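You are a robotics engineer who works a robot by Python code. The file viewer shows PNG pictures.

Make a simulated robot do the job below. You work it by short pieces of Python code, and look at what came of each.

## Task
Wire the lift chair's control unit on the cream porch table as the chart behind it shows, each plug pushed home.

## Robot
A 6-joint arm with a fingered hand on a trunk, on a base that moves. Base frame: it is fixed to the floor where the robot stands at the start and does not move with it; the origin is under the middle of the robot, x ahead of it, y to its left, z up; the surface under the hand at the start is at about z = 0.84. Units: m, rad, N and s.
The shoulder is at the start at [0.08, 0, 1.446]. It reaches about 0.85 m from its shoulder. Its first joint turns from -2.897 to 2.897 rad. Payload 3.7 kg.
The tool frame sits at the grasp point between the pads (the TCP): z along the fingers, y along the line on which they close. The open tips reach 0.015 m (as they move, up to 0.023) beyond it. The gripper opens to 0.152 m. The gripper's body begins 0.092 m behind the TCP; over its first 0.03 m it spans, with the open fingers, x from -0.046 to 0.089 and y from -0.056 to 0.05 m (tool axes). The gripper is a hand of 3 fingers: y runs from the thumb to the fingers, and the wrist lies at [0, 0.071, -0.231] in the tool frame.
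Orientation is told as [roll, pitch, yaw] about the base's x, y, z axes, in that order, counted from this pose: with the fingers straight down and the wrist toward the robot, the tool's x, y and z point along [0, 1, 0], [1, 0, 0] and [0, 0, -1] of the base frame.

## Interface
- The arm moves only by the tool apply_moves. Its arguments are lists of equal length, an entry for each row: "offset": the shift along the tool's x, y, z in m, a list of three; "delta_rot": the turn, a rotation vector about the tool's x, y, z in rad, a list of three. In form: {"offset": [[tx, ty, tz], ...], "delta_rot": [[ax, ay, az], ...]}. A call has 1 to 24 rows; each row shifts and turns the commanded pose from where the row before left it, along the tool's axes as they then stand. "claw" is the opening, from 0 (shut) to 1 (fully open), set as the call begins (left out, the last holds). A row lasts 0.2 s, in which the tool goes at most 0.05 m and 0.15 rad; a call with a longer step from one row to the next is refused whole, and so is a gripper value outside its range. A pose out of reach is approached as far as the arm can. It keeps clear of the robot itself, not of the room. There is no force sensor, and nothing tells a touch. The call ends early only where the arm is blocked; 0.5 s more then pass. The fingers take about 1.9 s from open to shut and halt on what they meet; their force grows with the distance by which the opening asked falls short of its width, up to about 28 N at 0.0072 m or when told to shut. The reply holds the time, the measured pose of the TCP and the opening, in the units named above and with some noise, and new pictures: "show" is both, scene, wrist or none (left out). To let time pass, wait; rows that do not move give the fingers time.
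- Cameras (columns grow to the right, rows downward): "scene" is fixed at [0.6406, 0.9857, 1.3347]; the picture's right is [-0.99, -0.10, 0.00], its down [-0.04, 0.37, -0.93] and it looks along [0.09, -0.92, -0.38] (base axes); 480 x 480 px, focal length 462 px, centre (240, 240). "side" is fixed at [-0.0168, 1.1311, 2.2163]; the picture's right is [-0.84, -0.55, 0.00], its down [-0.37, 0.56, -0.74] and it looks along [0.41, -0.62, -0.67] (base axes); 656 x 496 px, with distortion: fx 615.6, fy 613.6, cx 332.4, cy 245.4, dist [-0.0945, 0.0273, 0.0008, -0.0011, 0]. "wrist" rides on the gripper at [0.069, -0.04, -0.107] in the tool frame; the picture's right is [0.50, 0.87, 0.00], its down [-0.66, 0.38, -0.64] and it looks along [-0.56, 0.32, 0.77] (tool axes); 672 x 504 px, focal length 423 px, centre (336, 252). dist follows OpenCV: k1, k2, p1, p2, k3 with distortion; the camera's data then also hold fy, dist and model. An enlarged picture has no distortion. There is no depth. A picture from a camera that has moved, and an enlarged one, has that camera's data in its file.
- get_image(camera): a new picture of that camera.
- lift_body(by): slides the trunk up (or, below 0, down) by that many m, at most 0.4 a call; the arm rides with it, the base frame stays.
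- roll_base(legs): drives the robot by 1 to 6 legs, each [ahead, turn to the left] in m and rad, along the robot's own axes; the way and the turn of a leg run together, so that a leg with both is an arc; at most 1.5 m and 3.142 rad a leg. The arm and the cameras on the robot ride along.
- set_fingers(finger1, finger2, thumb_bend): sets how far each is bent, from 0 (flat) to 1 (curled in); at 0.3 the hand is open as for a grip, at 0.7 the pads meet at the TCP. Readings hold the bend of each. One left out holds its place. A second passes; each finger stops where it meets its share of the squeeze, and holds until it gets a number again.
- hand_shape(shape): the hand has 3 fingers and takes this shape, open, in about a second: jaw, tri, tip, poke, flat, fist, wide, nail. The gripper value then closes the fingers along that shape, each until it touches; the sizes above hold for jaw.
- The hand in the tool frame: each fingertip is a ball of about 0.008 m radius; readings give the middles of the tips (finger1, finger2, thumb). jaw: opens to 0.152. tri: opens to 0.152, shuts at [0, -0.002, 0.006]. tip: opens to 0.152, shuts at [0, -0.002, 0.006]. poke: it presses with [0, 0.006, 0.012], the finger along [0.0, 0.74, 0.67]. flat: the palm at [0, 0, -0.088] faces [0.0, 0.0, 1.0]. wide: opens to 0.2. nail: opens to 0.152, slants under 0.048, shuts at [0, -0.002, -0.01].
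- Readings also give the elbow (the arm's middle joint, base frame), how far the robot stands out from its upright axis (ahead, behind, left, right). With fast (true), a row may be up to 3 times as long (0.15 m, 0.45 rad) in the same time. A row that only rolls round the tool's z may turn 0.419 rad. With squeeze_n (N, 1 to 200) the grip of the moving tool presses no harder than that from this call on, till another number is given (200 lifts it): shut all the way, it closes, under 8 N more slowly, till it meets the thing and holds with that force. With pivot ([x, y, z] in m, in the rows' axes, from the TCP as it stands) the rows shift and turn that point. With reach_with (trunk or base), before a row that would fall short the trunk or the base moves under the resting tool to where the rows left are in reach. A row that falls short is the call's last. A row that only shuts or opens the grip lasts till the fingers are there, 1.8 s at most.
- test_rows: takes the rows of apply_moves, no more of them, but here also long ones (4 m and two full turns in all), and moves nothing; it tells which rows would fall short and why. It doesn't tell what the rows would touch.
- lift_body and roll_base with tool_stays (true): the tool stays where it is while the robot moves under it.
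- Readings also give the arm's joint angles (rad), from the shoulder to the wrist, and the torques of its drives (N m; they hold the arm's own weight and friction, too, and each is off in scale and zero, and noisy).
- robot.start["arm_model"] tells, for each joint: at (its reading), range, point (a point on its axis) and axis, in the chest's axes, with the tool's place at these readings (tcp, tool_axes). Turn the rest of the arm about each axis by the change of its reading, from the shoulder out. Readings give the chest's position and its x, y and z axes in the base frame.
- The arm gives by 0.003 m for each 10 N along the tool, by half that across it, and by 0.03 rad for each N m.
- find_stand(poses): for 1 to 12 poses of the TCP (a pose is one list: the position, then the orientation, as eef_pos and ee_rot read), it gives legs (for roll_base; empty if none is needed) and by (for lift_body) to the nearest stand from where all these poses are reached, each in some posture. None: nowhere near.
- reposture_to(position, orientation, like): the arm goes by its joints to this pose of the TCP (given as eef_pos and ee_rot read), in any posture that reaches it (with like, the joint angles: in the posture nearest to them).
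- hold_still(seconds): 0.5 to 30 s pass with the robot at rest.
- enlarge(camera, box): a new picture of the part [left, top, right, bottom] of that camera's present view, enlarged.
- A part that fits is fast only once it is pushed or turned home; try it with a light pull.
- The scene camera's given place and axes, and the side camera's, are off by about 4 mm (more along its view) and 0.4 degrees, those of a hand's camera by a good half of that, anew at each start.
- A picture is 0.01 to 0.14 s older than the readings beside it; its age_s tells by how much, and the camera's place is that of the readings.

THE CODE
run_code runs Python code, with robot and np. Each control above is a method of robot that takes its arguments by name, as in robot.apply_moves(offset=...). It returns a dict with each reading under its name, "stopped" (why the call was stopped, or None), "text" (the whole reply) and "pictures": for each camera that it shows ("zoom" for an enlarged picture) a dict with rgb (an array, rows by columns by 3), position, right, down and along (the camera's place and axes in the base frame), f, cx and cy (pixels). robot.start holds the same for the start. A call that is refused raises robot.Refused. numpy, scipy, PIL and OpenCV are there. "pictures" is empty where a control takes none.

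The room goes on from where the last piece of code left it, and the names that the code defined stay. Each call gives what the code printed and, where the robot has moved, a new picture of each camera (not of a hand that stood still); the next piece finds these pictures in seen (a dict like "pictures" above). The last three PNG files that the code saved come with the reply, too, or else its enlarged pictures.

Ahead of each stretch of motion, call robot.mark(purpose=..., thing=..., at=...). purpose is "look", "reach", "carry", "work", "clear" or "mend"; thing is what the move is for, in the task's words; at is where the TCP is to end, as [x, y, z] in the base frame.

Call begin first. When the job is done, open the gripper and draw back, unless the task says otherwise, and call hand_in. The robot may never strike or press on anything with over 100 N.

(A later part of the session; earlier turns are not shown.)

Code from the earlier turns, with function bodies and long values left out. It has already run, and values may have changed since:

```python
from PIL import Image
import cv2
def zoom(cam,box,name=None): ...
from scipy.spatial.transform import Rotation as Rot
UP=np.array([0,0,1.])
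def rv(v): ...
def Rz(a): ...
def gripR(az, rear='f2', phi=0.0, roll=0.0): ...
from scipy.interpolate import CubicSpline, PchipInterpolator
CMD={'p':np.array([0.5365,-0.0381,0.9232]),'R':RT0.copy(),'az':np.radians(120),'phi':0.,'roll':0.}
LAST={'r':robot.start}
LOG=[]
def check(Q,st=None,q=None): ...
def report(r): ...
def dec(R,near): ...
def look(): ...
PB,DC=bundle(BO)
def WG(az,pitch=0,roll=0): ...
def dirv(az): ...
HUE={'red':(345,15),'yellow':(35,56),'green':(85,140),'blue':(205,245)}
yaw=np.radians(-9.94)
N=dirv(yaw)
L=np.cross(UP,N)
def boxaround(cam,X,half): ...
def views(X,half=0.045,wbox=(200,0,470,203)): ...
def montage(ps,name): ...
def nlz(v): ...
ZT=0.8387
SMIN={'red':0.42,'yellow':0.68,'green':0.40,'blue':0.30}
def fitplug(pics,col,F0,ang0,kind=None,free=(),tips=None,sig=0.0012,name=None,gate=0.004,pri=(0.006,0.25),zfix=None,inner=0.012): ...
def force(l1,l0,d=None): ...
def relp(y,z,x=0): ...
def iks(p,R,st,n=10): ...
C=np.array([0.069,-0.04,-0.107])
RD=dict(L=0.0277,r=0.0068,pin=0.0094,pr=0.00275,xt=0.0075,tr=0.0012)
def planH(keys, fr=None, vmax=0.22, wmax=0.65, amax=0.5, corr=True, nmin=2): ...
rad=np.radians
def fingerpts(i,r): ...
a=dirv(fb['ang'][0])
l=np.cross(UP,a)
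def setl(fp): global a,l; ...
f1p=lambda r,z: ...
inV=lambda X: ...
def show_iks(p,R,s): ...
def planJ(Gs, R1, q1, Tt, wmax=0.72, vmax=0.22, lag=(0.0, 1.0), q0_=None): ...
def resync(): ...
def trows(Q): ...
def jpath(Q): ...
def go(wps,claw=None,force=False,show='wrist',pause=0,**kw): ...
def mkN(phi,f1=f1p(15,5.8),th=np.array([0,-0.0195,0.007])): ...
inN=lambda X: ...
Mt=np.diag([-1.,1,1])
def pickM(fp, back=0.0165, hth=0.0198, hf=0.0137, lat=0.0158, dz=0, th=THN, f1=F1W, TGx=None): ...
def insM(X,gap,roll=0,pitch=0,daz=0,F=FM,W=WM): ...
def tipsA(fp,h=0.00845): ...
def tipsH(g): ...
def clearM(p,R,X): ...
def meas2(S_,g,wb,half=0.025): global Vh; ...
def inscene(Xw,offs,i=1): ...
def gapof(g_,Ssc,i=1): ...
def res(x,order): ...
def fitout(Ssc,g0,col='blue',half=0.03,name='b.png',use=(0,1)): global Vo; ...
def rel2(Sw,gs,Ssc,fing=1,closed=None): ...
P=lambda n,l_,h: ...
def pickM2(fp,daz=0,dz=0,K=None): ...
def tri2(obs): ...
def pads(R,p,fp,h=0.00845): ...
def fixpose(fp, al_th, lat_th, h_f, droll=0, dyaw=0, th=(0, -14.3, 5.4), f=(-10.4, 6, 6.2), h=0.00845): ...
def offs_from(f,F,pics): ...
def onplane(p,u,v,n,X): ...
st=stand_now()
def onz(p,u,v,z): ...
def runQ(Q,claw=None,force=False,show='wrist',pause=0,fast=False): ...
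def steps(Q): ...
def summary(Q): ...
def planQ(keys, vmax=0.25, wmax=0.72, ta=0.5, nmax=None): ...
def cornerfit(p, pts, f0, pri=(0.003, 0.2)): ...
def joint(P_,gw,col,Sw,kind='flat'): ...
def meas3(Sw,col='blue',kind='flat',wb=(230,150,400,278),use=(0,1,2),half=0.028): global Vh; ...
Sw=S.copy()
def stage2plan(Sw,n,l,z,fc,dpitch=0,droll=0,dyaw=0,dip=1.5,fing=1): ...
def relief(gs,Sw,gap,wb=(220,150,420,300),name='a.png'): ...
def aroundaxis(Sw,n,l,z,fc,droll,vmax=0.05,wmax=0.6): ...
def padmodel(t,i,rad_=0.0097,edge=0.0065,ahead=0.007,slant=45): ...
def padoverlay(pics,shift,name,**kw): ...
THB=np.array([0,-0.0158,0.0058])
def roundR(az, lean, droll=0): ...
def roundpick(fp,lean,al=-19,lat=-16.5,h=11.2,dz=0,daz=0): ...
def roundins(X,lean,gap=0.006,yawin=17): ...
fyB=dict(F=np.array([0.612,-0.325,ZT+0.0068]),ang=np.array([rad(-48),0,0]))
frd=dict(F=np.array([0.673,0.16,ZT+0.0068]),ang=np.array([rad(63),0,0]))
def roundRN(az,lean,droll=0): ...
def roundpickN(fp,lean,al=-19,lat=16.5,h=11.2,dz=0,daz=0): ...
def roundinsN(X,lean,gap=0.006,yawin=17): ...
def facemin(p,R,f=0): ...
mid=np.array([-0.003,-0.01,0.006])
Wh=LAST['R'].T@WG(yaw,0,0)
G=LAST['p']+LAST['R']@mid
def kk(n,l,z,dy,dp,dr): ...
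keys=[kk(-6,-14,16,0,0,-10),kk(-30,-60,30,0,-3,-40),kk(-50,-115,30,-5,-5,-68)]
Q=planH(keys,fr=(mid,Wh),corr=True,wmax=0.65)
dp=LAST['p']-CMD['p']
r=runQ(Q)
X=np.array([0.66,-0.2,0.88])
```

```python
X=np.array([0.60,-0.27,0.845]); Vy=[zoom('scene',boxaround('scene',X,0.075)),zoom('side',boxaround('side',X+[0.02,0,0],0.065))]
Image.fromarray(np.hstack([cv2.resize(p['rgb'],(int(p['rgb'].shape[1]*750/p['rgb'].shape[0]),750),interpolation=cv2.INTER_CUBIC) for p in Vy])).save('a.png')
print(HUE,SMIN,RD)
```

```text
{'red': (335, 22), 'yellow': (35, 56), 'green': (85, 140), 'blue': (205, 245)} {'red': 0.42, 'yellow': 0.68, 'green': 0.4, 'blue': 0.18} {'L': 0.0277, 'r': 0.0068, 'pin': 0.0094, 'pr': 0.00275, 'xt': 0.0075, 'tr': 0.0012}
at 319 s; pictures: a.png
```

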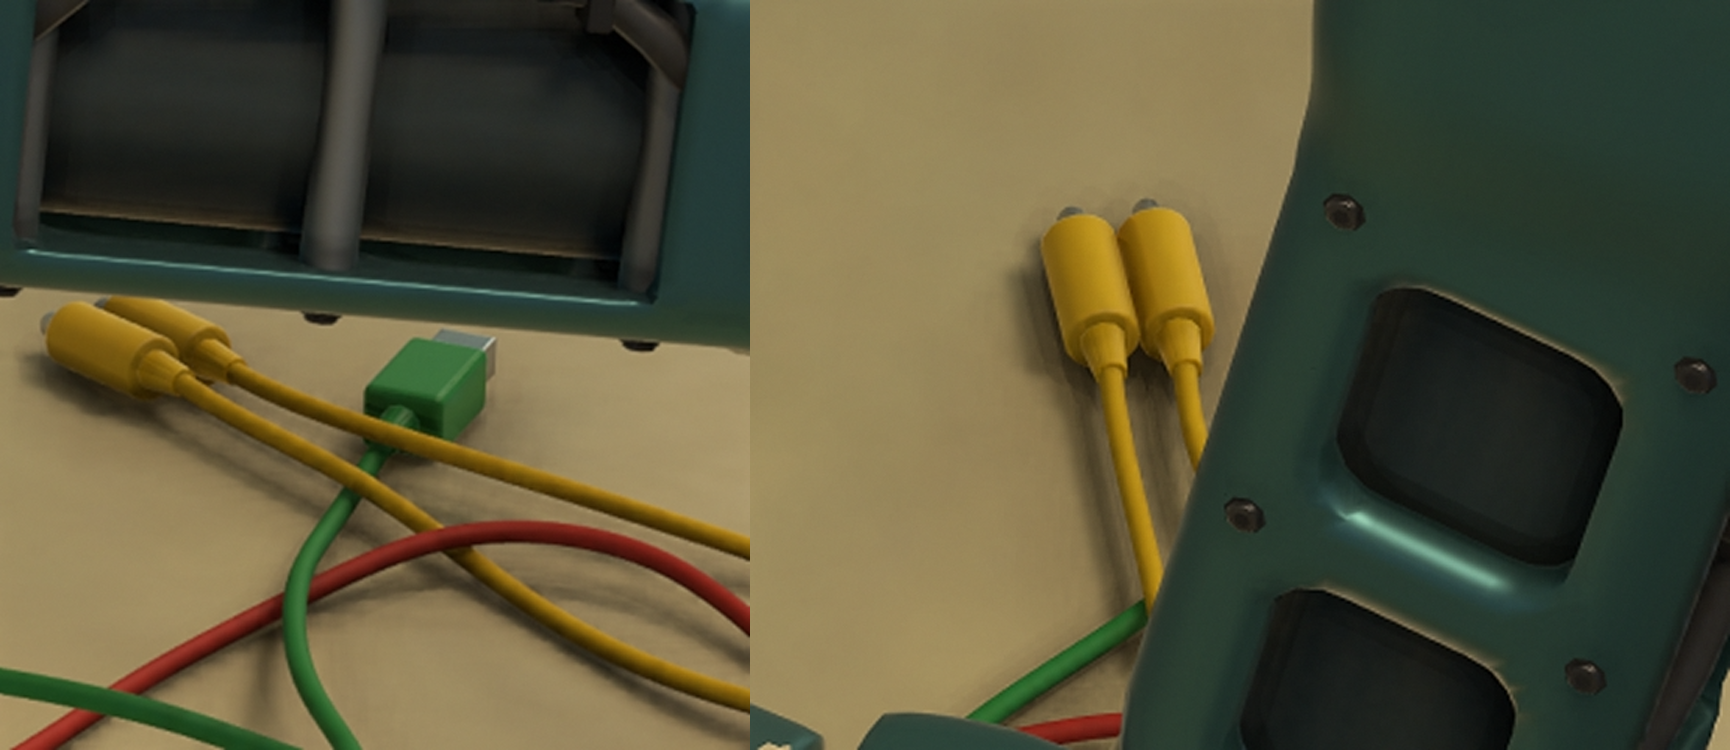

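```python
s_=Vy[1]['rgb'].shape[0]/750; zr=ZT+0.0068
def mk(F,R_): 
    az=np.arctan2(*(F-R_)[1::-1]); return dict(F=F,ang=np.array([az,0,0]),kind='round',W=WG(az),D=RD)
fyA=mk(onz(Vy[1],(1078-750)*s_,238*s_,zr),onz(Vy[1],(1103-750)*s_,338*s_,zr)); fyB=mk(onz(Vy[1],(1153-750)*s_,230*s_,zr),onz(Vy[1],(1178-750)*s_,328*s_,zr))
print(fyA['F'],np.degrees(fyA['ang'][0]),fyB['F'],np.degrees(fyB['ang'][0]),np.linalg.norm(fyA['F']-fyB['F']))
s0_=Vy[0]['rgb'].shape[0]/750; print('g2',onz(Vy[0],452*s0_,368*s0_,ZT+0.007),onz(Vy[0],405*s0_,415*s0_,ZT+0.007))
LEAN=25; F1O=f1p(27,6.2)
aB=dirv(fyB['ang'][0]); R1=roundRN(fyB['ang'][0],LEAN); P1=fyB['F']-0.040*aB; P1[2]=ZT+0.052; p1=P1-R1@F1O
qs=iks(p1,R1,st,14); print([q_.round(2) for q_ in qs]); q1=[q_ for q_ in qs if q_[5]<0][0]
qa=np.array(LAST['r']['joint angles']); qm=(qa+q1)/2; qm[3]+=0.33; qm[5]=-1.25; qm[1]-=0.05
Q=planQ([(0.5,qm),(1,q1)],nmax=24,wmax=0.74); summary(Q); print(Q[::2,:3].round(3))
```

```text
[ 0.662  -0.2865  0.8455] -51.720367407489896 [ 0.6515 -0.296   0.8455] -51.815121820556186 0.01409454685958133
g2 [ 0.5844 -0.2716  0.8457] [ 0.5943 -0.2445  0.8457]
[array([ 1.78, -0.17,  0.  ,  2.03,  0.72, -1.21,  1.78])]
24 {'n': 24, 'margin': 0.398, 'err': 0.0, 'jump': 0.14, 'q': array([ 1.78, -0.17,  2.03,  0.72, -1.21,  1.78])} max step (np.float64(0.0237), np.float64(0.216))
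low [105. 110. 108. 103.  99.  99. 103. 108. 116. 126. 137. 147. 149. 140.
 132. 124. 117. 111. 105.  99.  94.  89.  85.  84.]
face [ 87.  86.  85.  86.  86.  86.  86.  87.  87.  89.  93.  98. 102. 101.
 101. 102. 105. 109. 116. 124. 134. 146. 154. 155.]
j2 min -0.17 j6 min -1.6
every row is in reach
fingertips at the 
[[ 0.775 -0.128  0.918]
 [ 0.798 -0.139  0.934]
 [ 0.814 -0.153  0.968]
 [ 0.817 -0.173  1.008]
 [ 0.805 -0.2    1.043]
 [ 0.781 -0.23   1.059]
 [ 0.749 -0.26   1.047]
 [ 0.714 -0.281  1.022]
 [ 0.683 -0.29   0.99 ]
 [ 0.658 -0.286  0.954]
 [ 0.643 -0.268  0.919]
 [ 0.638 -0.243  0.892]]
at 319 s; pictures: scene, wrist, side
```

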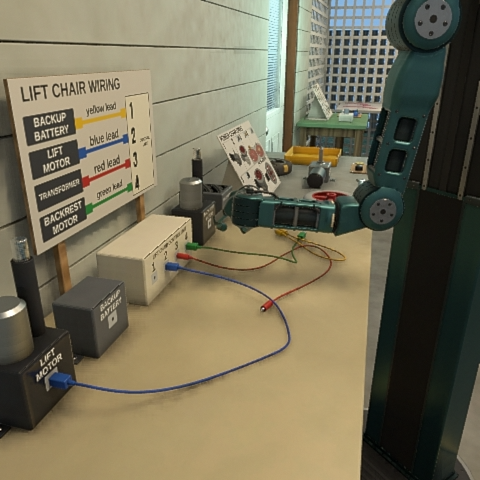

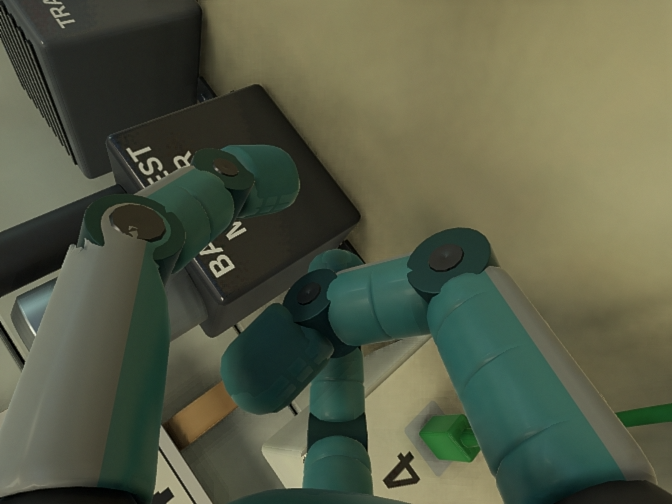

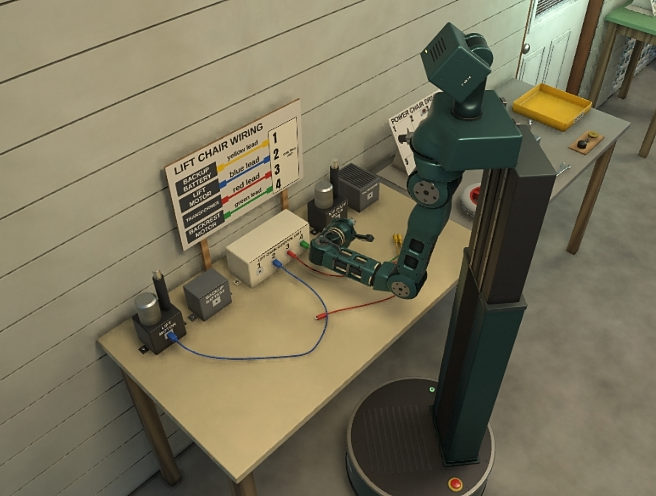

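```python
def planS(Gs,Rs,Tt,wmax=0.7,vmax=0.22,ta=0.45,nmax=None):
    # point Tt through Gs=[(u,point)], rotation through Rs=[(u,R)] by the shortest way
    from scipy.spatial.transform import RotationSpline
    f=PchipInterpolator([0]+[k[0] for k in Gs],np.array([CMD['p']+CMD['R']@Tt]+[k[1] for k in Gs]),axis=0)
    R0=Rot.from_matrix(CMD['R']); rv_=np.array([np.zeros(3)]+[(Rot.from_matrix(k[1])*R0.inv()).as_rotvec() for k in Rs]); fr=PchipInterpolator([0]+[k[0] for k in Rs],rv_,axis=0)
    def pr(u):
        R=Rot.from_rotvec(fr(u))*R0; return f(u)-R.apply(Tt),R
    u=np.linspace(0,1,400); P_,R_=pr(u)
    tt=np.r_[0,np.cumsum(np.maximum(np.linalg.norm(np.diff(P_,axis=0),axis=1)/vmax,(R_[1:]*R_[:-1].inv()).magnitude()/wmax)+1e-9)]
    T0=tt[-1]; ta=min(ta,T0); T=T0+ta; n=int(np.ceil(T/0.2)); n=min(n,nmax or n); t=np.linspace(0,T,2001); v=np.minimum(1,np.minimum(t,T-t)/ta); c=np.r_[0,np.cumsum((v[1:]+v[:-1])/2)]; c*=T0/c[-1]
    P_,R_=pr(np.interp(np.interp(np.arange(1,n+1)/n*T,t,c),tt,u)); Q=[]; az=CMD['az']
    for p,R in zip(P_,R_.as_matrix()):
        e=dec(R,az); az=e[0]; Q.append(np.r_[p,e])
    return np.array(Q)
T0_=np.zeros(3)
Q=planS([(0.55,(CMD['p']+p1)/2+0.035*UP),(1,p1)],[(1,R1)],T0_); summary(Q); print(jpath(Q)[::2].round(2))
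```

```text
16 {'n': 16, 'margin': 0.0, 'err': 0.4147, 'jump': 0.44, 'q': array([ 1.74,  0.03,  2.07,  0.65, -1.37, -3.  ])} max step (np.float64(0.0183), np.float64(0.134))
low [105. 111. 119. 125. 131. 135. 139. 142. 145. 145. 137. 126. 113.  99.
  89.  85.]
face [ 90.  95. 103. 105. 106. 107. 109. 112. 116. 121. 126. 133. 141. 149.
 154. 155.]
j2 min -0.32 j6 min -1.58
would fall short: row 10, 11, 12, 13, 14
[[ 0.58  0.01  1.65 -1.45 -1.58 -1.24]
 [ 0.64 -0.09  1.81 -1.42 -1.37 -1.45]
 [ 0.77 -0.2   1.97 -1.31 -1.08 -1.73]
 [ 0.96 -0.29  2.09 -1.03 -0.76 -2.15]
 [ 1.21 -0.32  2.17 -0.39 -0.58 -2.91]
 [ 1.46 -0.26  2.23  0.28 -0.79 -3.  ]
 [ 1.66 -0.11  2.19  0.56 -1.14 -3.  ]
 [ 1.73  0.01  2.09  0.64 -1.35 -3.  ]]
at 319 s; pictures: scene, wrist, side
```

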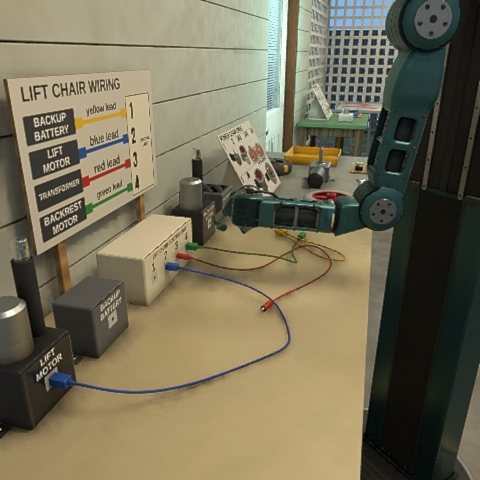

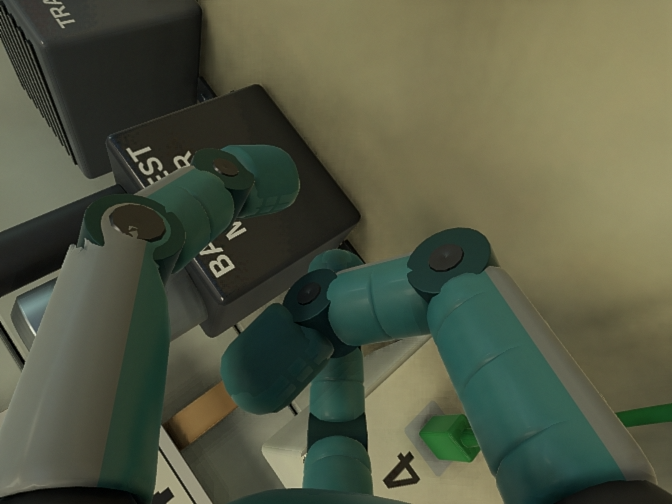

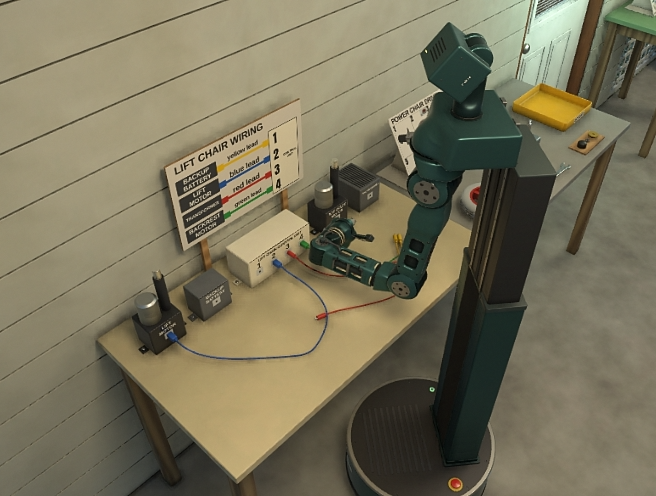

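```python
Q=planJ([(0.5,np.array([0.74,-0.2,0.96])),(1,p1)],R1,q1,T0_,wmax=1.0); summary(Q); print(jpath(Q)[::2].round(2))
```

```text
26 {'n': 26, 'margin': 0.315, 'err': 0.0, 'jump': 0.17, 'q': array([ 1.78, -0.16,  2.04,  0.72, -1.22,  1.79])} max step (np.float64(0.0144), np.float64(0.196))
low [106. 114. 123. 116. 109. 102.  95.  90.  85.  83.  85.  83.  82.  81.
  80.  80.  80.  81.  82.  84.  86.  87.  88.  87.  86.  85.]
face [ 89.  93.  99. 105. 112. 118. 124. 128. 132. 133. 133. 132. 130. 118.
 105.  93.  84.  80.  80.  82.  89. 101. 118. 139. 152. 155.]
j2 min -0.16 j6 min -1.69
every row is in reach
fingertips at the 
[[ 0.59  0.02  1.65 -1.43 -1.61 -1.19]
 [ 0.69 -0.02  1.82 -1.26 -1.61 -1.07]
 [ 0.8  -0.05  1.95 -1.06 -1.64 -0.85]
 [ 0.89 -0.07  2.02 -0.87 -1.67 -0.58]
 [ 0.95 -0.09  2.06 -0.7  -1.69 -0.27]
 [ 1.   -0.1   2.08 -0.53 -1.69  0.07]
 [ 1.04 -0.09  2.09 -0.38 -1.68  0.41]
 [ 1.08 -0.09  2.1  -0.23 -1.64  0.75]
 [ 1.15 -0.09  2.11 -0.08 -1.57  1.06]
 [ 1.24 -0.09  2.12  0.07 -1.48  1.33]
 [ 1.38 -0.11  2.12  0.25 -1.38  1.55]
 [ 1.57 -0.14  2.1   0.47 -1.28  1.71]
 [ 1.75 -0.16  2.05  0.68 -1.22  1.78]]
at 319 s; pictures: scene, wrist, side
```

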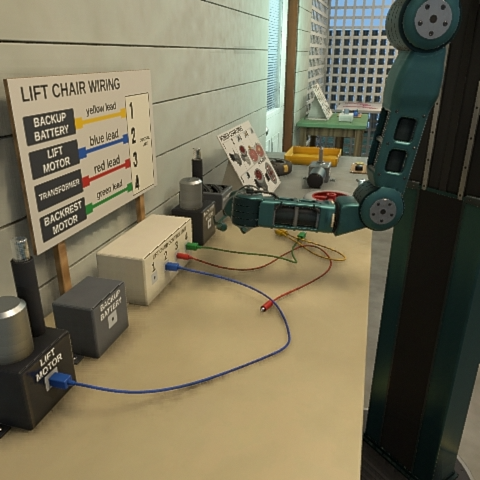

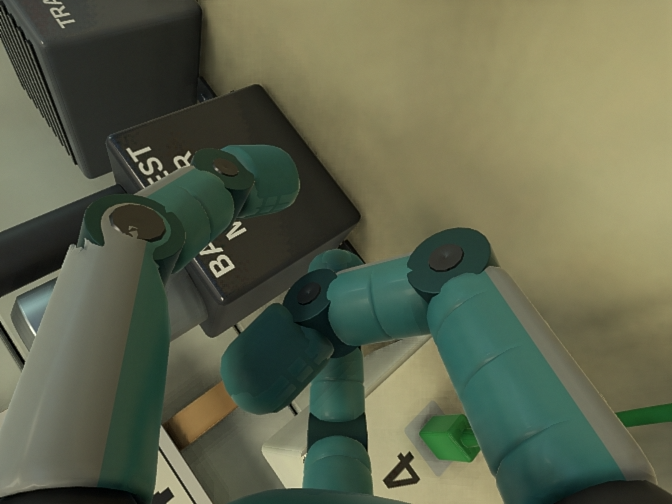

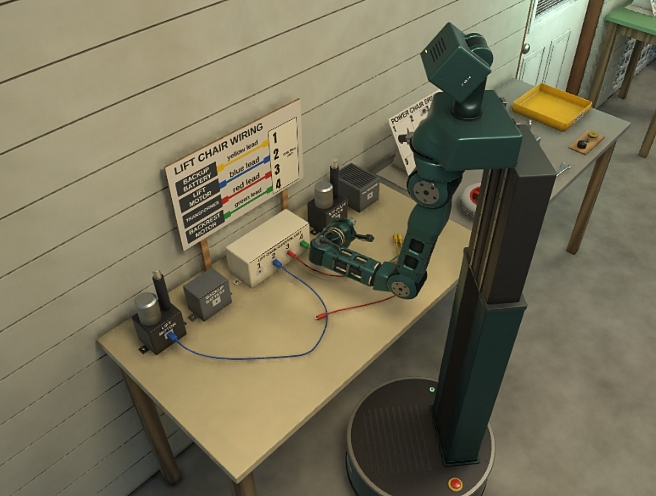

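```python
Q=planJ([(0.5,np.array([0.735,-0.2,0.965])),(1,p1)],R1,q1,T0_,wmax=1.13); print(len(Q),check(Q),steps(Q)); assert len(Q)<=24
robot.mark(purpose='reach',thing='yellow lead plug, to nudge it clear of the other yellow plug',at=(p1-0.03*UP).round(4).tolist())
r=runQ(Q,claw=0.095,fast=True)
r=robot.set_fingers(finger1=0.60,finger2=1.0); report(r); look()
V=views(fyB['F']-0.02*aB,half=0.06,wbox=(200,0,540,255)); montage(V,'a.png')
```

```text
23 {'n': 23, 'margin': 0.302, 'err': 0.0, 'jump': 0.2, 'q': array([ 1.78, -0.16,  2.04,  0.72, -1.22,  1.79])} (np.float64(0.0163), np.float64(0.224))
t 324.1 stop None eef [ 0.6347 -0.2422  0.8889] cam-cmd [-0.5 -4.1  0.1] mm rot [ 0.53  0.44 -0.18] deg eef-cmd [-3.  -3.1 -1. ]
  bend [0.66, 0.66, 0.66] tips [[0.0144, 0.0065, 0.0053], [-0.0131, 0.0076, 0.0065], [0.0001, -0.0146, 0.0059]] q [1.794, -0.162, 0.0, 2.039, 0.719, -1.237, 1.785] tau [-1.29, 4.09, 1.22, 5.54, 0.35, 0.58, 0.07]
t 325.3 stop None eef [ 0.6351 -0.2423  0.8891] eef-cmd [-2.6 -3.2 -0.8]
  bend [0.6, 0.9, 0.67] tips [[0.0231, 0.0136, 0.0063], [0.0191, -0.0108, -0.0261], [0.0001, -0.0146, 0.0059]] q [1.791, -0.161, 0.0, 2.04, 0.716, -1.237, 1.787] tau [-0.73, 4.34, 0.49, 5.52, 0.4, 0.57, -0.03]
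cam-cmd [-0.6 -3.7  1.1] rot [ 0.35  0.65 -0.21]
at 325 s; pictures: scene, wrist, side, a.png
```

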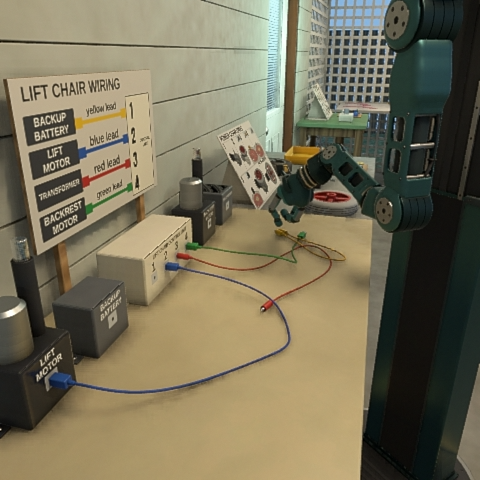

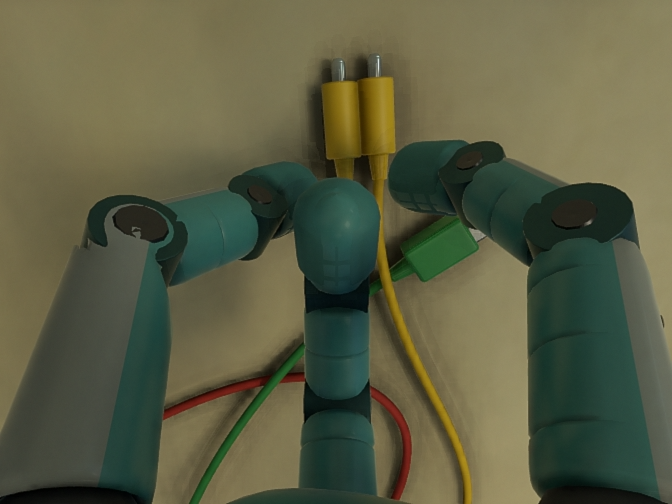

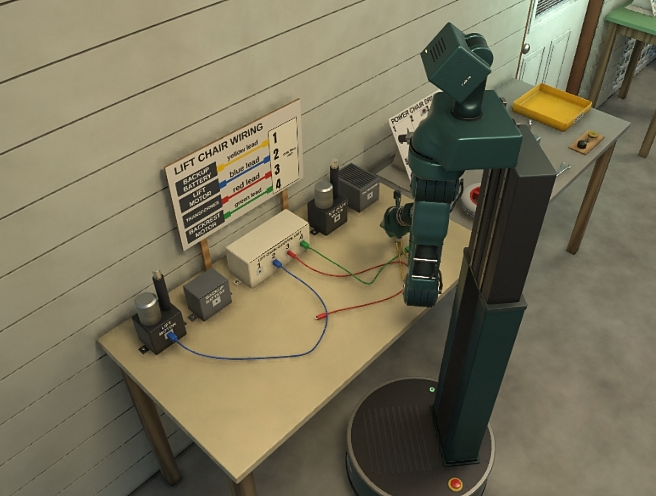

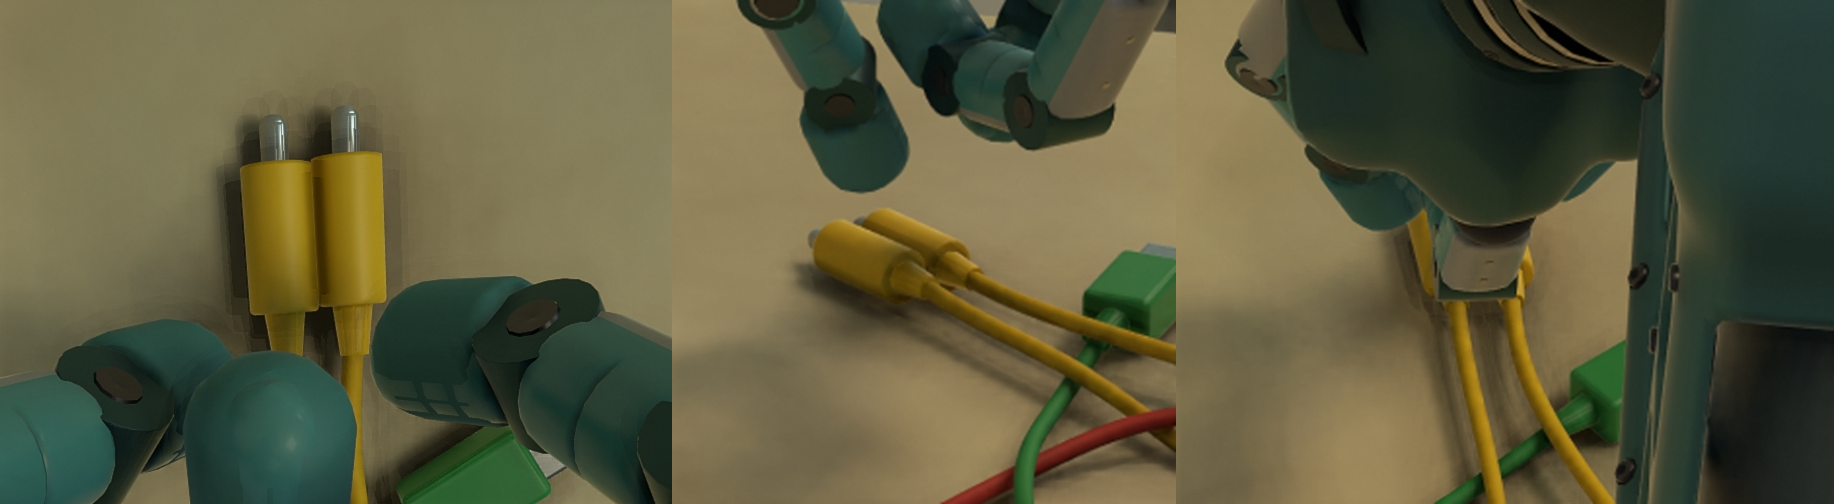

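```python
fyB=mk(onz(V[0],347,157,zr),onz(V[0],352,301,zr)); fyA=mk(onz(V[0],277,164,zr),onz(V[0],284,309,zr))
print(fyB['F'],np.degrees(fyB['ang'][0]),fyA['F'],np.linalg.norm(onz(V[0],347,157,zr)-onz(V[0],352,301,zr))); setl(fyB); tipsA(fyB,h=0.0068)
def tipto(i,fp,al,lat,h,hp=0.0068):
    a_=dirv(fp['ang'][0]); P_=fp['F']+(al*a_+lat*np.cross(UP,a_))/1000; P_[2]=fp['F'][2]-hp+h/1000
    return (CMD['p']+P_-(LAST['p']+LAST['R']@np.array(LAST['r']['fingertips'][i])),CMD['az'],CMD['phi'],CMD['roll'])
r=go([tipto(0,fyB,-44,1.5,30),tipto(0,fyB,-42,1.5,20.8)],vmax=0.07); look(); tipsA(fyB,h=0.0068)
V=views(fyB['F']-0.02*a,half=0.05,wbox=(240,0,520,210)); montage(V,'a.png')
```

```text
[ 0.6504 -0.292   0.8455] -52.26466245518736 [ 0.661  -0.2832  0.8455] 0.02752070292006201
f1 along -33.9 left -4.6 height by plug 52.8 by table 52.8
th along -37.1 left 31.5 height by plug 49.5 by table 49.5
t 326.6 stop None eef [ 0.6361 -0.2304  0.8601] cam-cmd [ 0.3 -2.1  1. ] mm rot [ 0.24  0.53 -0.19] deg eef-cmd [-1.4 -1.5  2.2]
  bend [0.6, 1.0, 0.68] tips [[0.0231, 0.0136, 0.0063], [0.018, -0.011, -0.0465], [0.0001, -0.0146, 0.0059]] q [1.766, -0.202, 0.0, 1.96, 0.735, -1.131, 1.717] tau [-0.36, 2.88, 1.07, 6.25, 0.44, 0.43, -0.01]
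cam-cmd [ 0.3 -2.1  1. ] rot [ 0.24  0.53 -0.19]
f1 along -42.7 left 3.2 height by plug 20.8 by table 20.8
th along -45.9 left 39.3 height by plug 17.4 by table 17.4
at 327 s; pictures: scene, wrist, side, a.png
```

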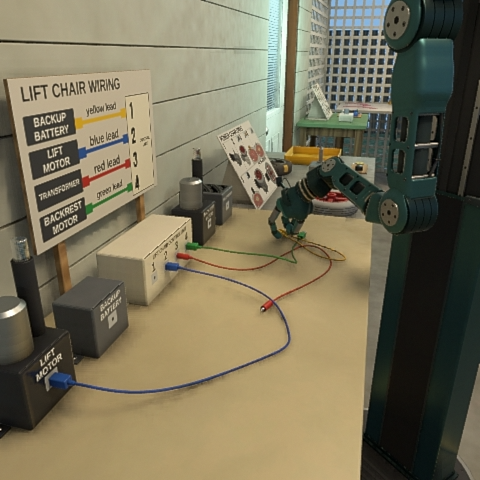

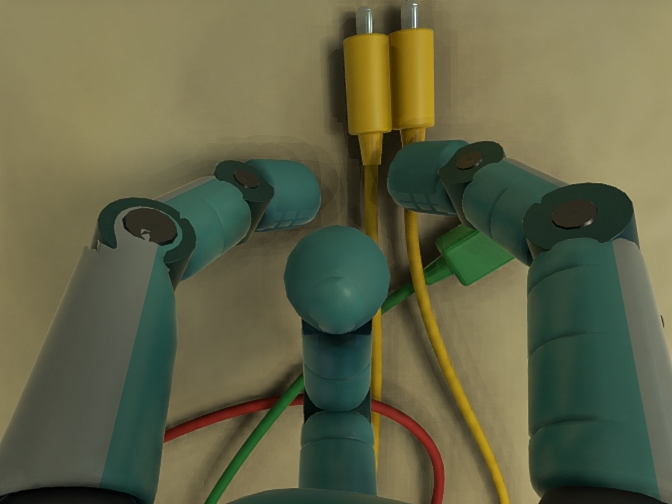

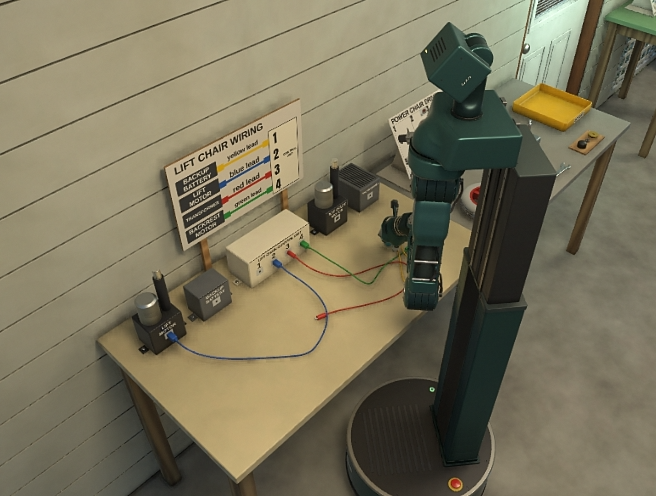

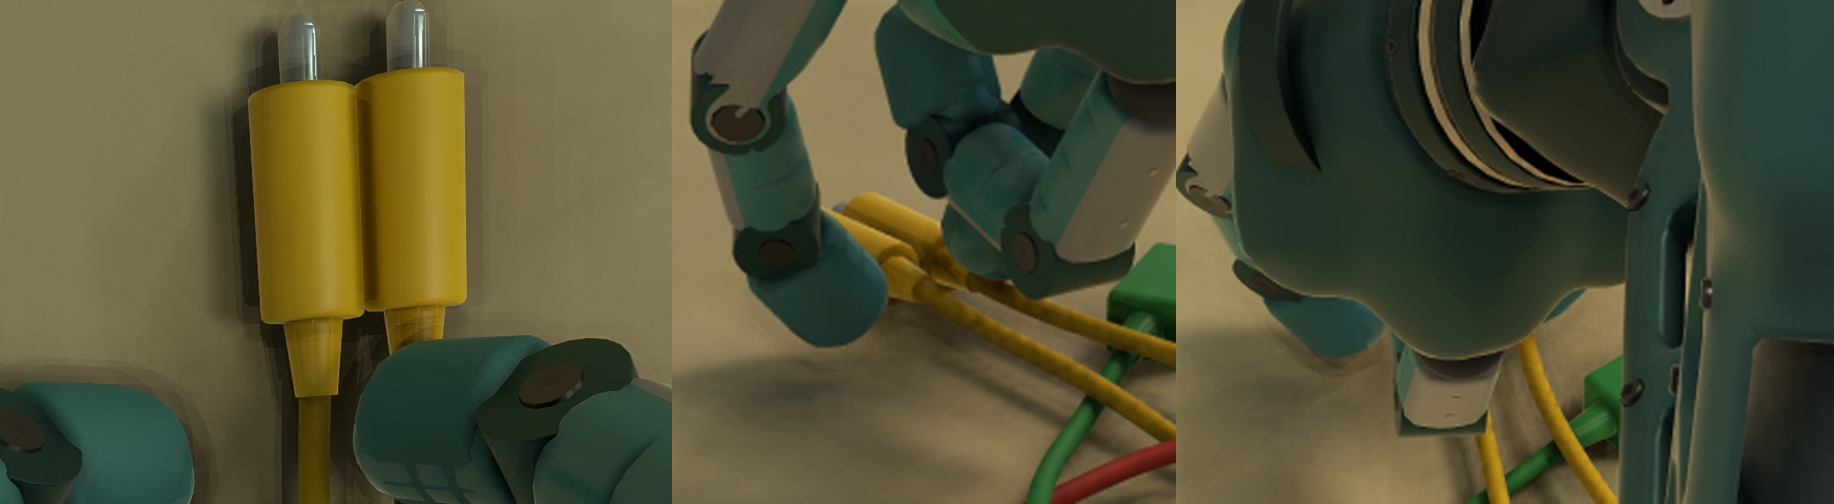

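```python
robot.mark(purpose='work',thing='yellow lead plug, nudged clear of the other yellow plug',at=(CMD['p']+0.05*a).round(4).tolist())
r=go([relp(-2.0,-0.5,52)],vmax=0.05); look(); force(LOG[-1],LOG[-2])
V=views(fyB['F']+0.01*a,half=0.06,wbox=(220,0,560,255)); montage(V,'a.png')
```

```text
t 328.2 stop None eef [ 0.6679 -0.2721  0.8573] cam-cmd [ 1.  -2.9  0.2] mm rot [ 0.34  0.57 -0.18] deg eef-cmd [ 0.1 -0.8 -0.1]
  bend [0.6, 1.0, 0.68] tips [[0.0231, 0.0136, 0.0063], [0.018, -0.011, -0.0465], [0.0001, -0.0146, 0.0059]] q [1.74, -0.049, 0.0, 1.806, 0.721, -1.115, 1.74] tau [0.08, 5.85, 1.23, 6.23, 0.37, 0.49, 0.02]
cam-cmd [ 0.8 -2.7  0.6] rot [ 0.3   0.54 -0.19]
dtau [ 0.44  2.97 -0.02 -0.07  0.06  0.03] per N along n [-0.279  0.332  0.116  0.163  0.074 -0.022] F(n,l,z) [-0.1 -0.4  0.6] n only 0.2
at 328 s; pictures: scene, wrist, side, a.png
```

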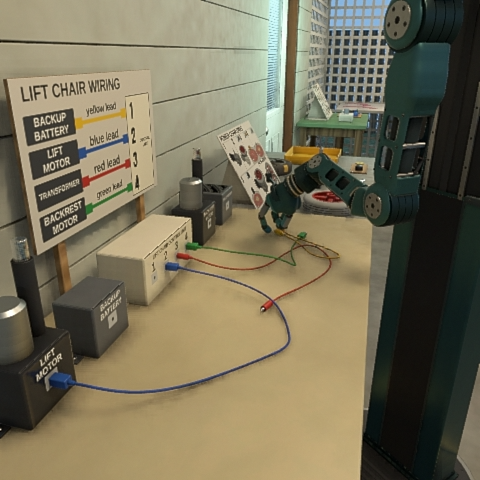

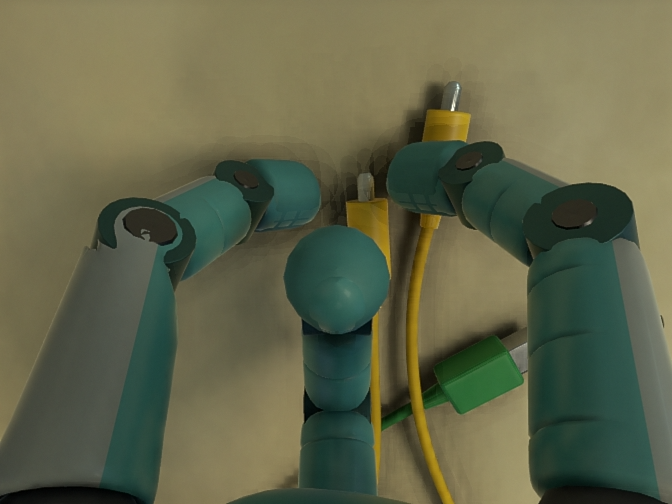

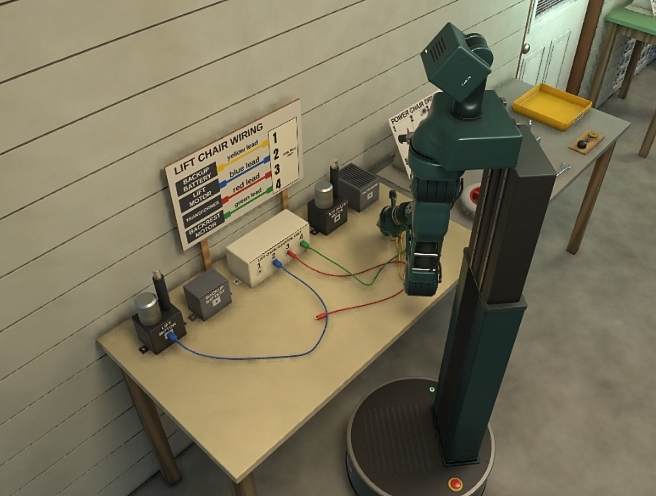

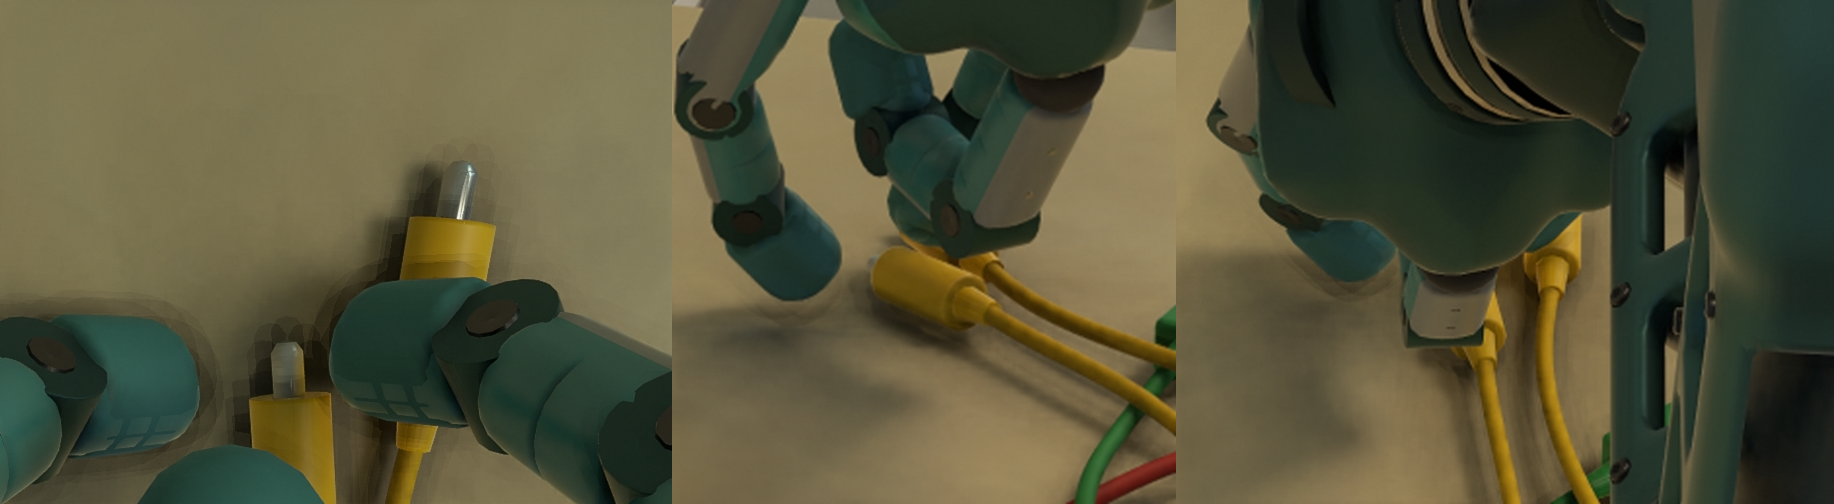

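```python
fyB=mk(onz(V[0],452,223,zr),onz(V[0],413,451,zr)); FA=onz(V[0],291,397,zr); TA=onz(V[0],287,343,zr); setl(fyB)
print(fyB['F'],np.degrees(fyB['ang'][0]),np.linalg.norm(onz(V[0],452,223,zr)-onz(V[0],413,451,zr)))
for X in (FA,TA): print(((X-fyB['F'])@a*1000).round(1),((X-fyB['F'])@l*1000).round(1))
tipsA(fyB,h=0.0068)
def padsN(R,p,fp,h=0.0068):
    a_=dirv(fp['ang'][0]); l_=np.cross(UP,a_)
    for nm,t in (('th now',[0,-15.3,5.8]),('th shut',[0,-19,7.4]),('f1 r27',[23.4,13.5,6.2]),('f1 r20',[17.3,10,6.2]),('f1 r11',[9.5,5.5,6.2])):
        X=p+R@np.array(t)/1000-fp['F']; print(nm,'%.1f %.1f %.1f'%(X@a_*1000,X@l_*1000,(X[2]+h)*1000))
padsN(LAST['R'],LAST['p'],fyB)
```

```text
[ 0.6577 -0.323   0.8455] -62.08600175000414 0.03818099851048031
-31.0 22.5
-22.0 24.4
f1 along -21.1 left 11.0 height by plug 19.9 by table 19.9
th along -30.5 left 46.0 height by plug 16.6 by table 16.6
th now -30.3 46.7 16.7
th shut -28.4 50.1 15.9
f1 r27 -20.9 10.9 20.1
f1 r20 -24.7 16.6 18.4
f1 r11 -29.7 23.8 16.3
at 328 s; pictures: none, as the robot has not moved
```

```python
def fixN(fp,al_th,lat_th,h_th,droll=0,dyaw=0,th=(0,-15.3,5.8),h=0.0068):
    a_=dirv(fp['ang'][0]); l_=np.cross(UP,a_); dR=Rz(rad(dyaw))@rv(a_*rad(droll)); R=dR@LAST['R']
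    P_=fp['F']+(al_th*a_+lat_th*l_)/1000; P_[2]=fp['F'][2]-h+h_th/1000; p=P_-R@np.array(th)/1000
    Rc=dR@CMD['R']; pc=CMD['p']+(p-LAST['p']); return p,R,(pc,)+tuple(dec(Rc,CMD['az']))
p,R,wp=fixN(fyB,-17,16.3,11.8,dyaw=-9); padsN(R,p,fyB)
w1=fixN(fyB,-27,43,24,dyaw=-1)[2]; w2=fixN(fyB,-14,20,23,dyaw=-8)[2]; w3=fixN(fyB,-13.5,16.5,13.5,dyaw=-9)[2]
robot.mark(purpose='reach',thing='yellow lead plug for the backup battery',at=p.round(4).tolist())
r=go([w1,w2,w3,wp],vmax=0.06); look(); force(LOG[-1],LOG[-2])
V=views(fyB['F']-0.015*a,half=0.04,wbox=(250,90,470,255)); montage(V,'a.png')
f=fitplug(V[:1],'yellow',fyB['F'],fyB['ang'],zfix=zr,pri=(0.005,np.array([0.2,0.02,0.01])),gate=0.003,inner=0.004,name='b.png'); padsN(LAST['R'],LAST['p'],f)
```

```text
th now -17.0 16.3 11.8
th shut -14.5 19.4 11.0
f1 r27 -13.2 -20.5 15.1
f1 r20 -16.2 -14.3 13.5
f1 r11 -19.9 -6.4 11.3
t 329.8 stop None eef [ 0.6459 -0.2974  0.8539] cam-cmd [-0.1 -3.6  0.3] mm rot [0.17 0.25 0.13] deg eef-cmd [-1.6 -2.6  1.5]
  bend [0.6, 1.0, 0.68] tips [[0.0231, 0.0136, 0.0063], [0.018, -0.011, -0.0465], [0.0001, -0.0146, 0.0059]] q [1.778, -0.045, 0.0, 1.782, 0.665, -1.021, 1.82] tau [-1.13, 4.33, 1.07, 5.04, 0.12, 0.22, 0.28]
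cam-cmd [-0.1 -3.6  0.3] rot [0.18 0.25 0.13]
dtau [-1.21 -1.52 -1.19 -0.25 -0.27  0.26] per N along n [-0.308  0.318  0.113  0.17   0.06  -0.009] F(n,l,z) [ 0.4 -0.1 -3.7] n only -1.7
fit F [ 0.6572 -0.3208  0.8455] az,pitch,roll [-62.   -0.3   0. ] offs [[0.0, -0.0]] {} n [143] ok True
th now -14.5 14.6 11.6
th shut -12.0 17.7 10.8
f1 r27 -10.6 -22.1 14.9
f1 r20 -13.6 -16.0 13.2
f1 r11 -17.3 -8.1 11.0
at 330 s; pictures: scene, wrist, side, a.png, b.png
```

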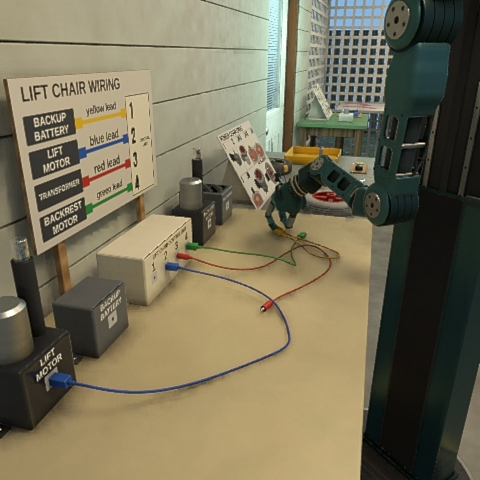

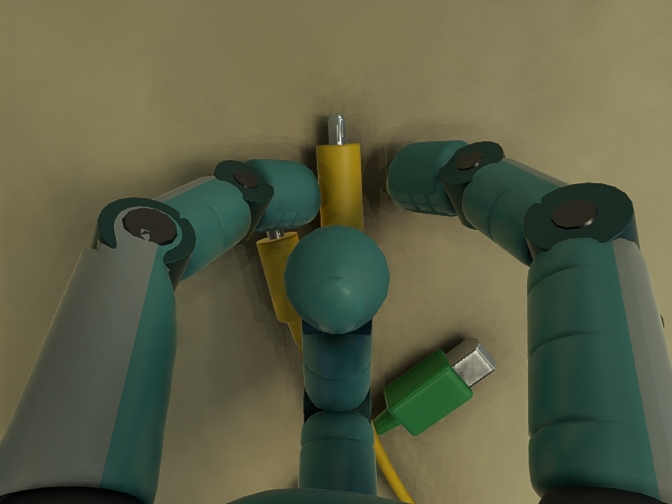

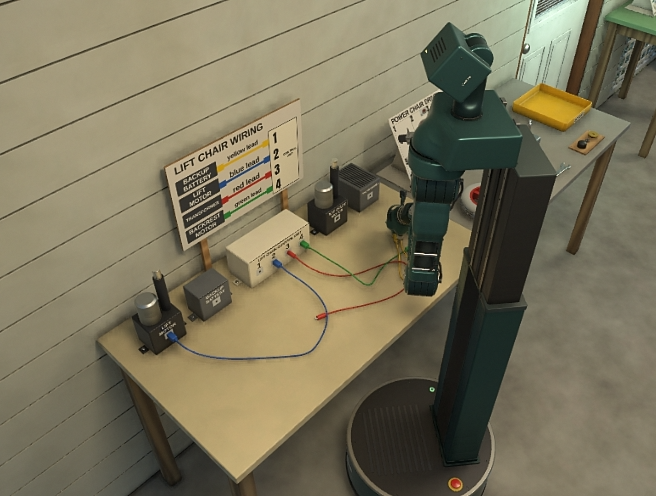

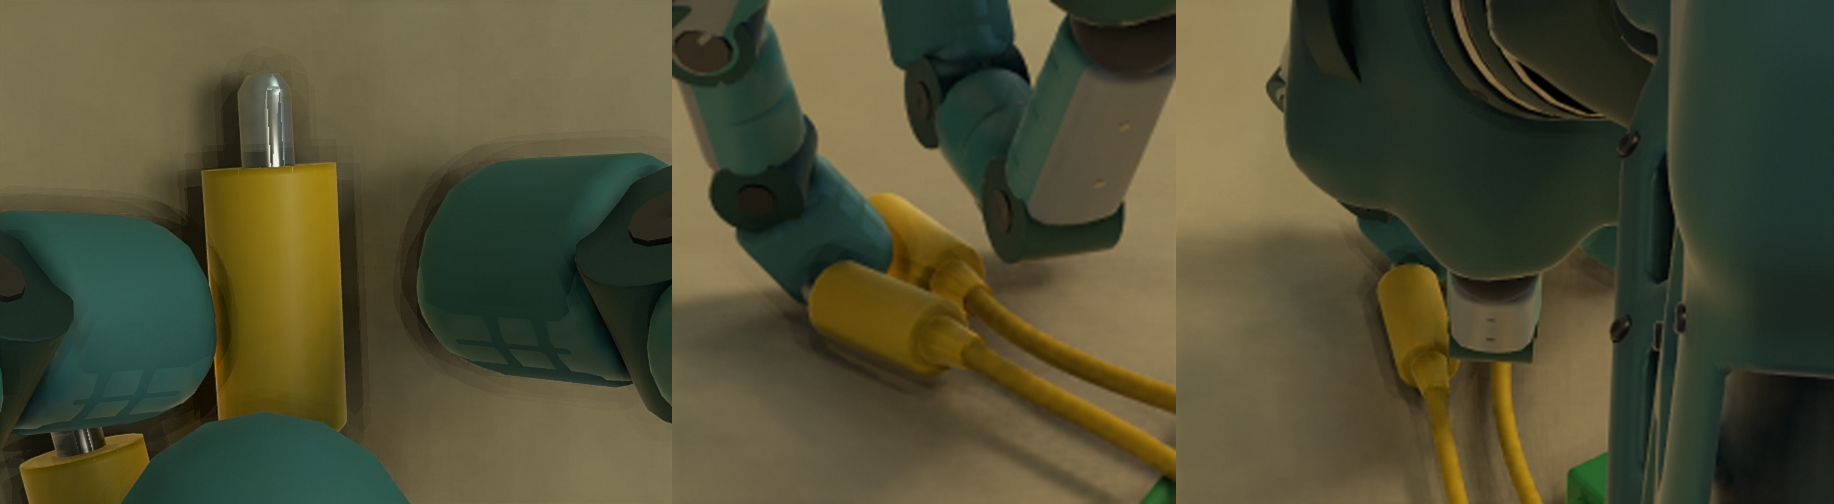

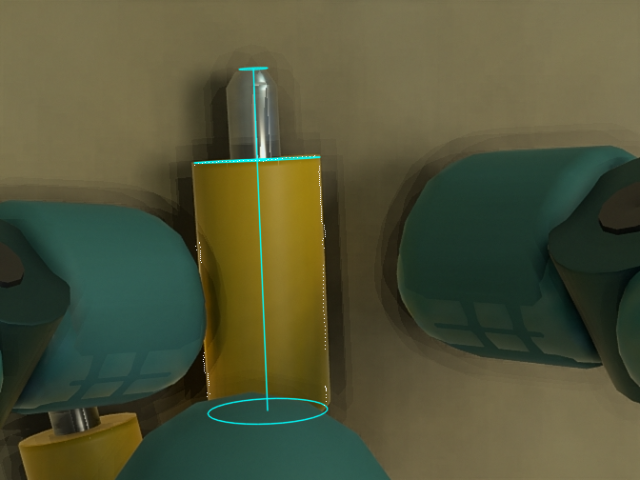

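```python
fyB=f; setl(fyB)
r=go([relp(0.8,0.2,-3.3)],vmax=0.03); look(); padsN(LAST['R'],LAST['p'],fyB)
r=robot.set_fingers(finger1=0.72); report(r); look(); force(LOG[-1],LOG[-2])
V=views(fyB['F']-0.015*a,half=0.04,wbox=(230,90,450,255)); montage(V,'a.png')
f=fitplug(V[:1],'yellow',fyB['F']+0.003*l,fyB['ang']-[rad(12),0,0],zfix=zr,pri=(0.005,np.array([0.3,0.02,0.01])),gate=0.003,inner=0.004,name='b.png'); tipsH(f)
```

```text
t 330.7 stop None eef [ 0.6456 -0.2941  0.8525] cam-cmd [ 0.6 -3.4  2.4] mm rot [0.19 0.31 0.11] deg eef-cmd [-1.  -2.6 -0.1]
  bend [0.6, 1.0, 0.68] tips [[0.0231, 0.0136, 0.0063], [0.018, -0.011, -0.0465], [0.0001, -0.0146, 0.0059]] q [1.775, -0.056, 0.0, 1.792, 0.661, -1.019, 1.824] tau [-1.17, 3.45, 1.13, 4.1, 0.09, 0.11, 0.3]
cam-cmd [ 0.6 -3.4  2.4] rot [0.19 0.31 0.11]
th now -17.6 16.1 13.9
th shut -15.1 19.1 13.1
f1 r27 -13.8 -20.7 17.2
f1 r20 -16.7 -14.5 15.5
f1 r11 -20.5 -6.6 13.4
t 331.9 stop None eef [ 0.6443 -0.2935  0.854 ] eef-cmd [-2.3 -2.   1.4]
  bend [0.68, 1.0, 0.35] tips [[0.0084, 0.0051, 0.0063], [0.018, -0.011, -0.0465], [-0.0001, -0.0177, 0.0066]] q [1.775, -0.056, 0.0, 1.796, 0.66, -1.021, 1.826] tau [-1.66, 3.78, 1.1, 2.66, 0.39, -0.04, 0.41]
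cam-cmd [-1.  -3.1  1.1] rot [0.1  0.39 0.09]
dtau [-0.49  0.33 -1.44  0.3  -0.15  0.11] per N along n [-0.305  0.319  0.113  0.17   0.062 -0.009] F(n,l,z) [ 3.9 -0.9 -4.7] n only 1.0
fit F [ 0.6564 -0.3169  0.8455] az,pitch,roll [-73.5   0.    0. ] offs [[-0.0, -0.0]] {} n [139] ok True
f1 [-16.2 -11.6   4.8] over table 11.6
th [-16.2  12.7   5.4] over table 12.2
at 332 s; pictures: scene, wrist, side, a.png, b.png
```

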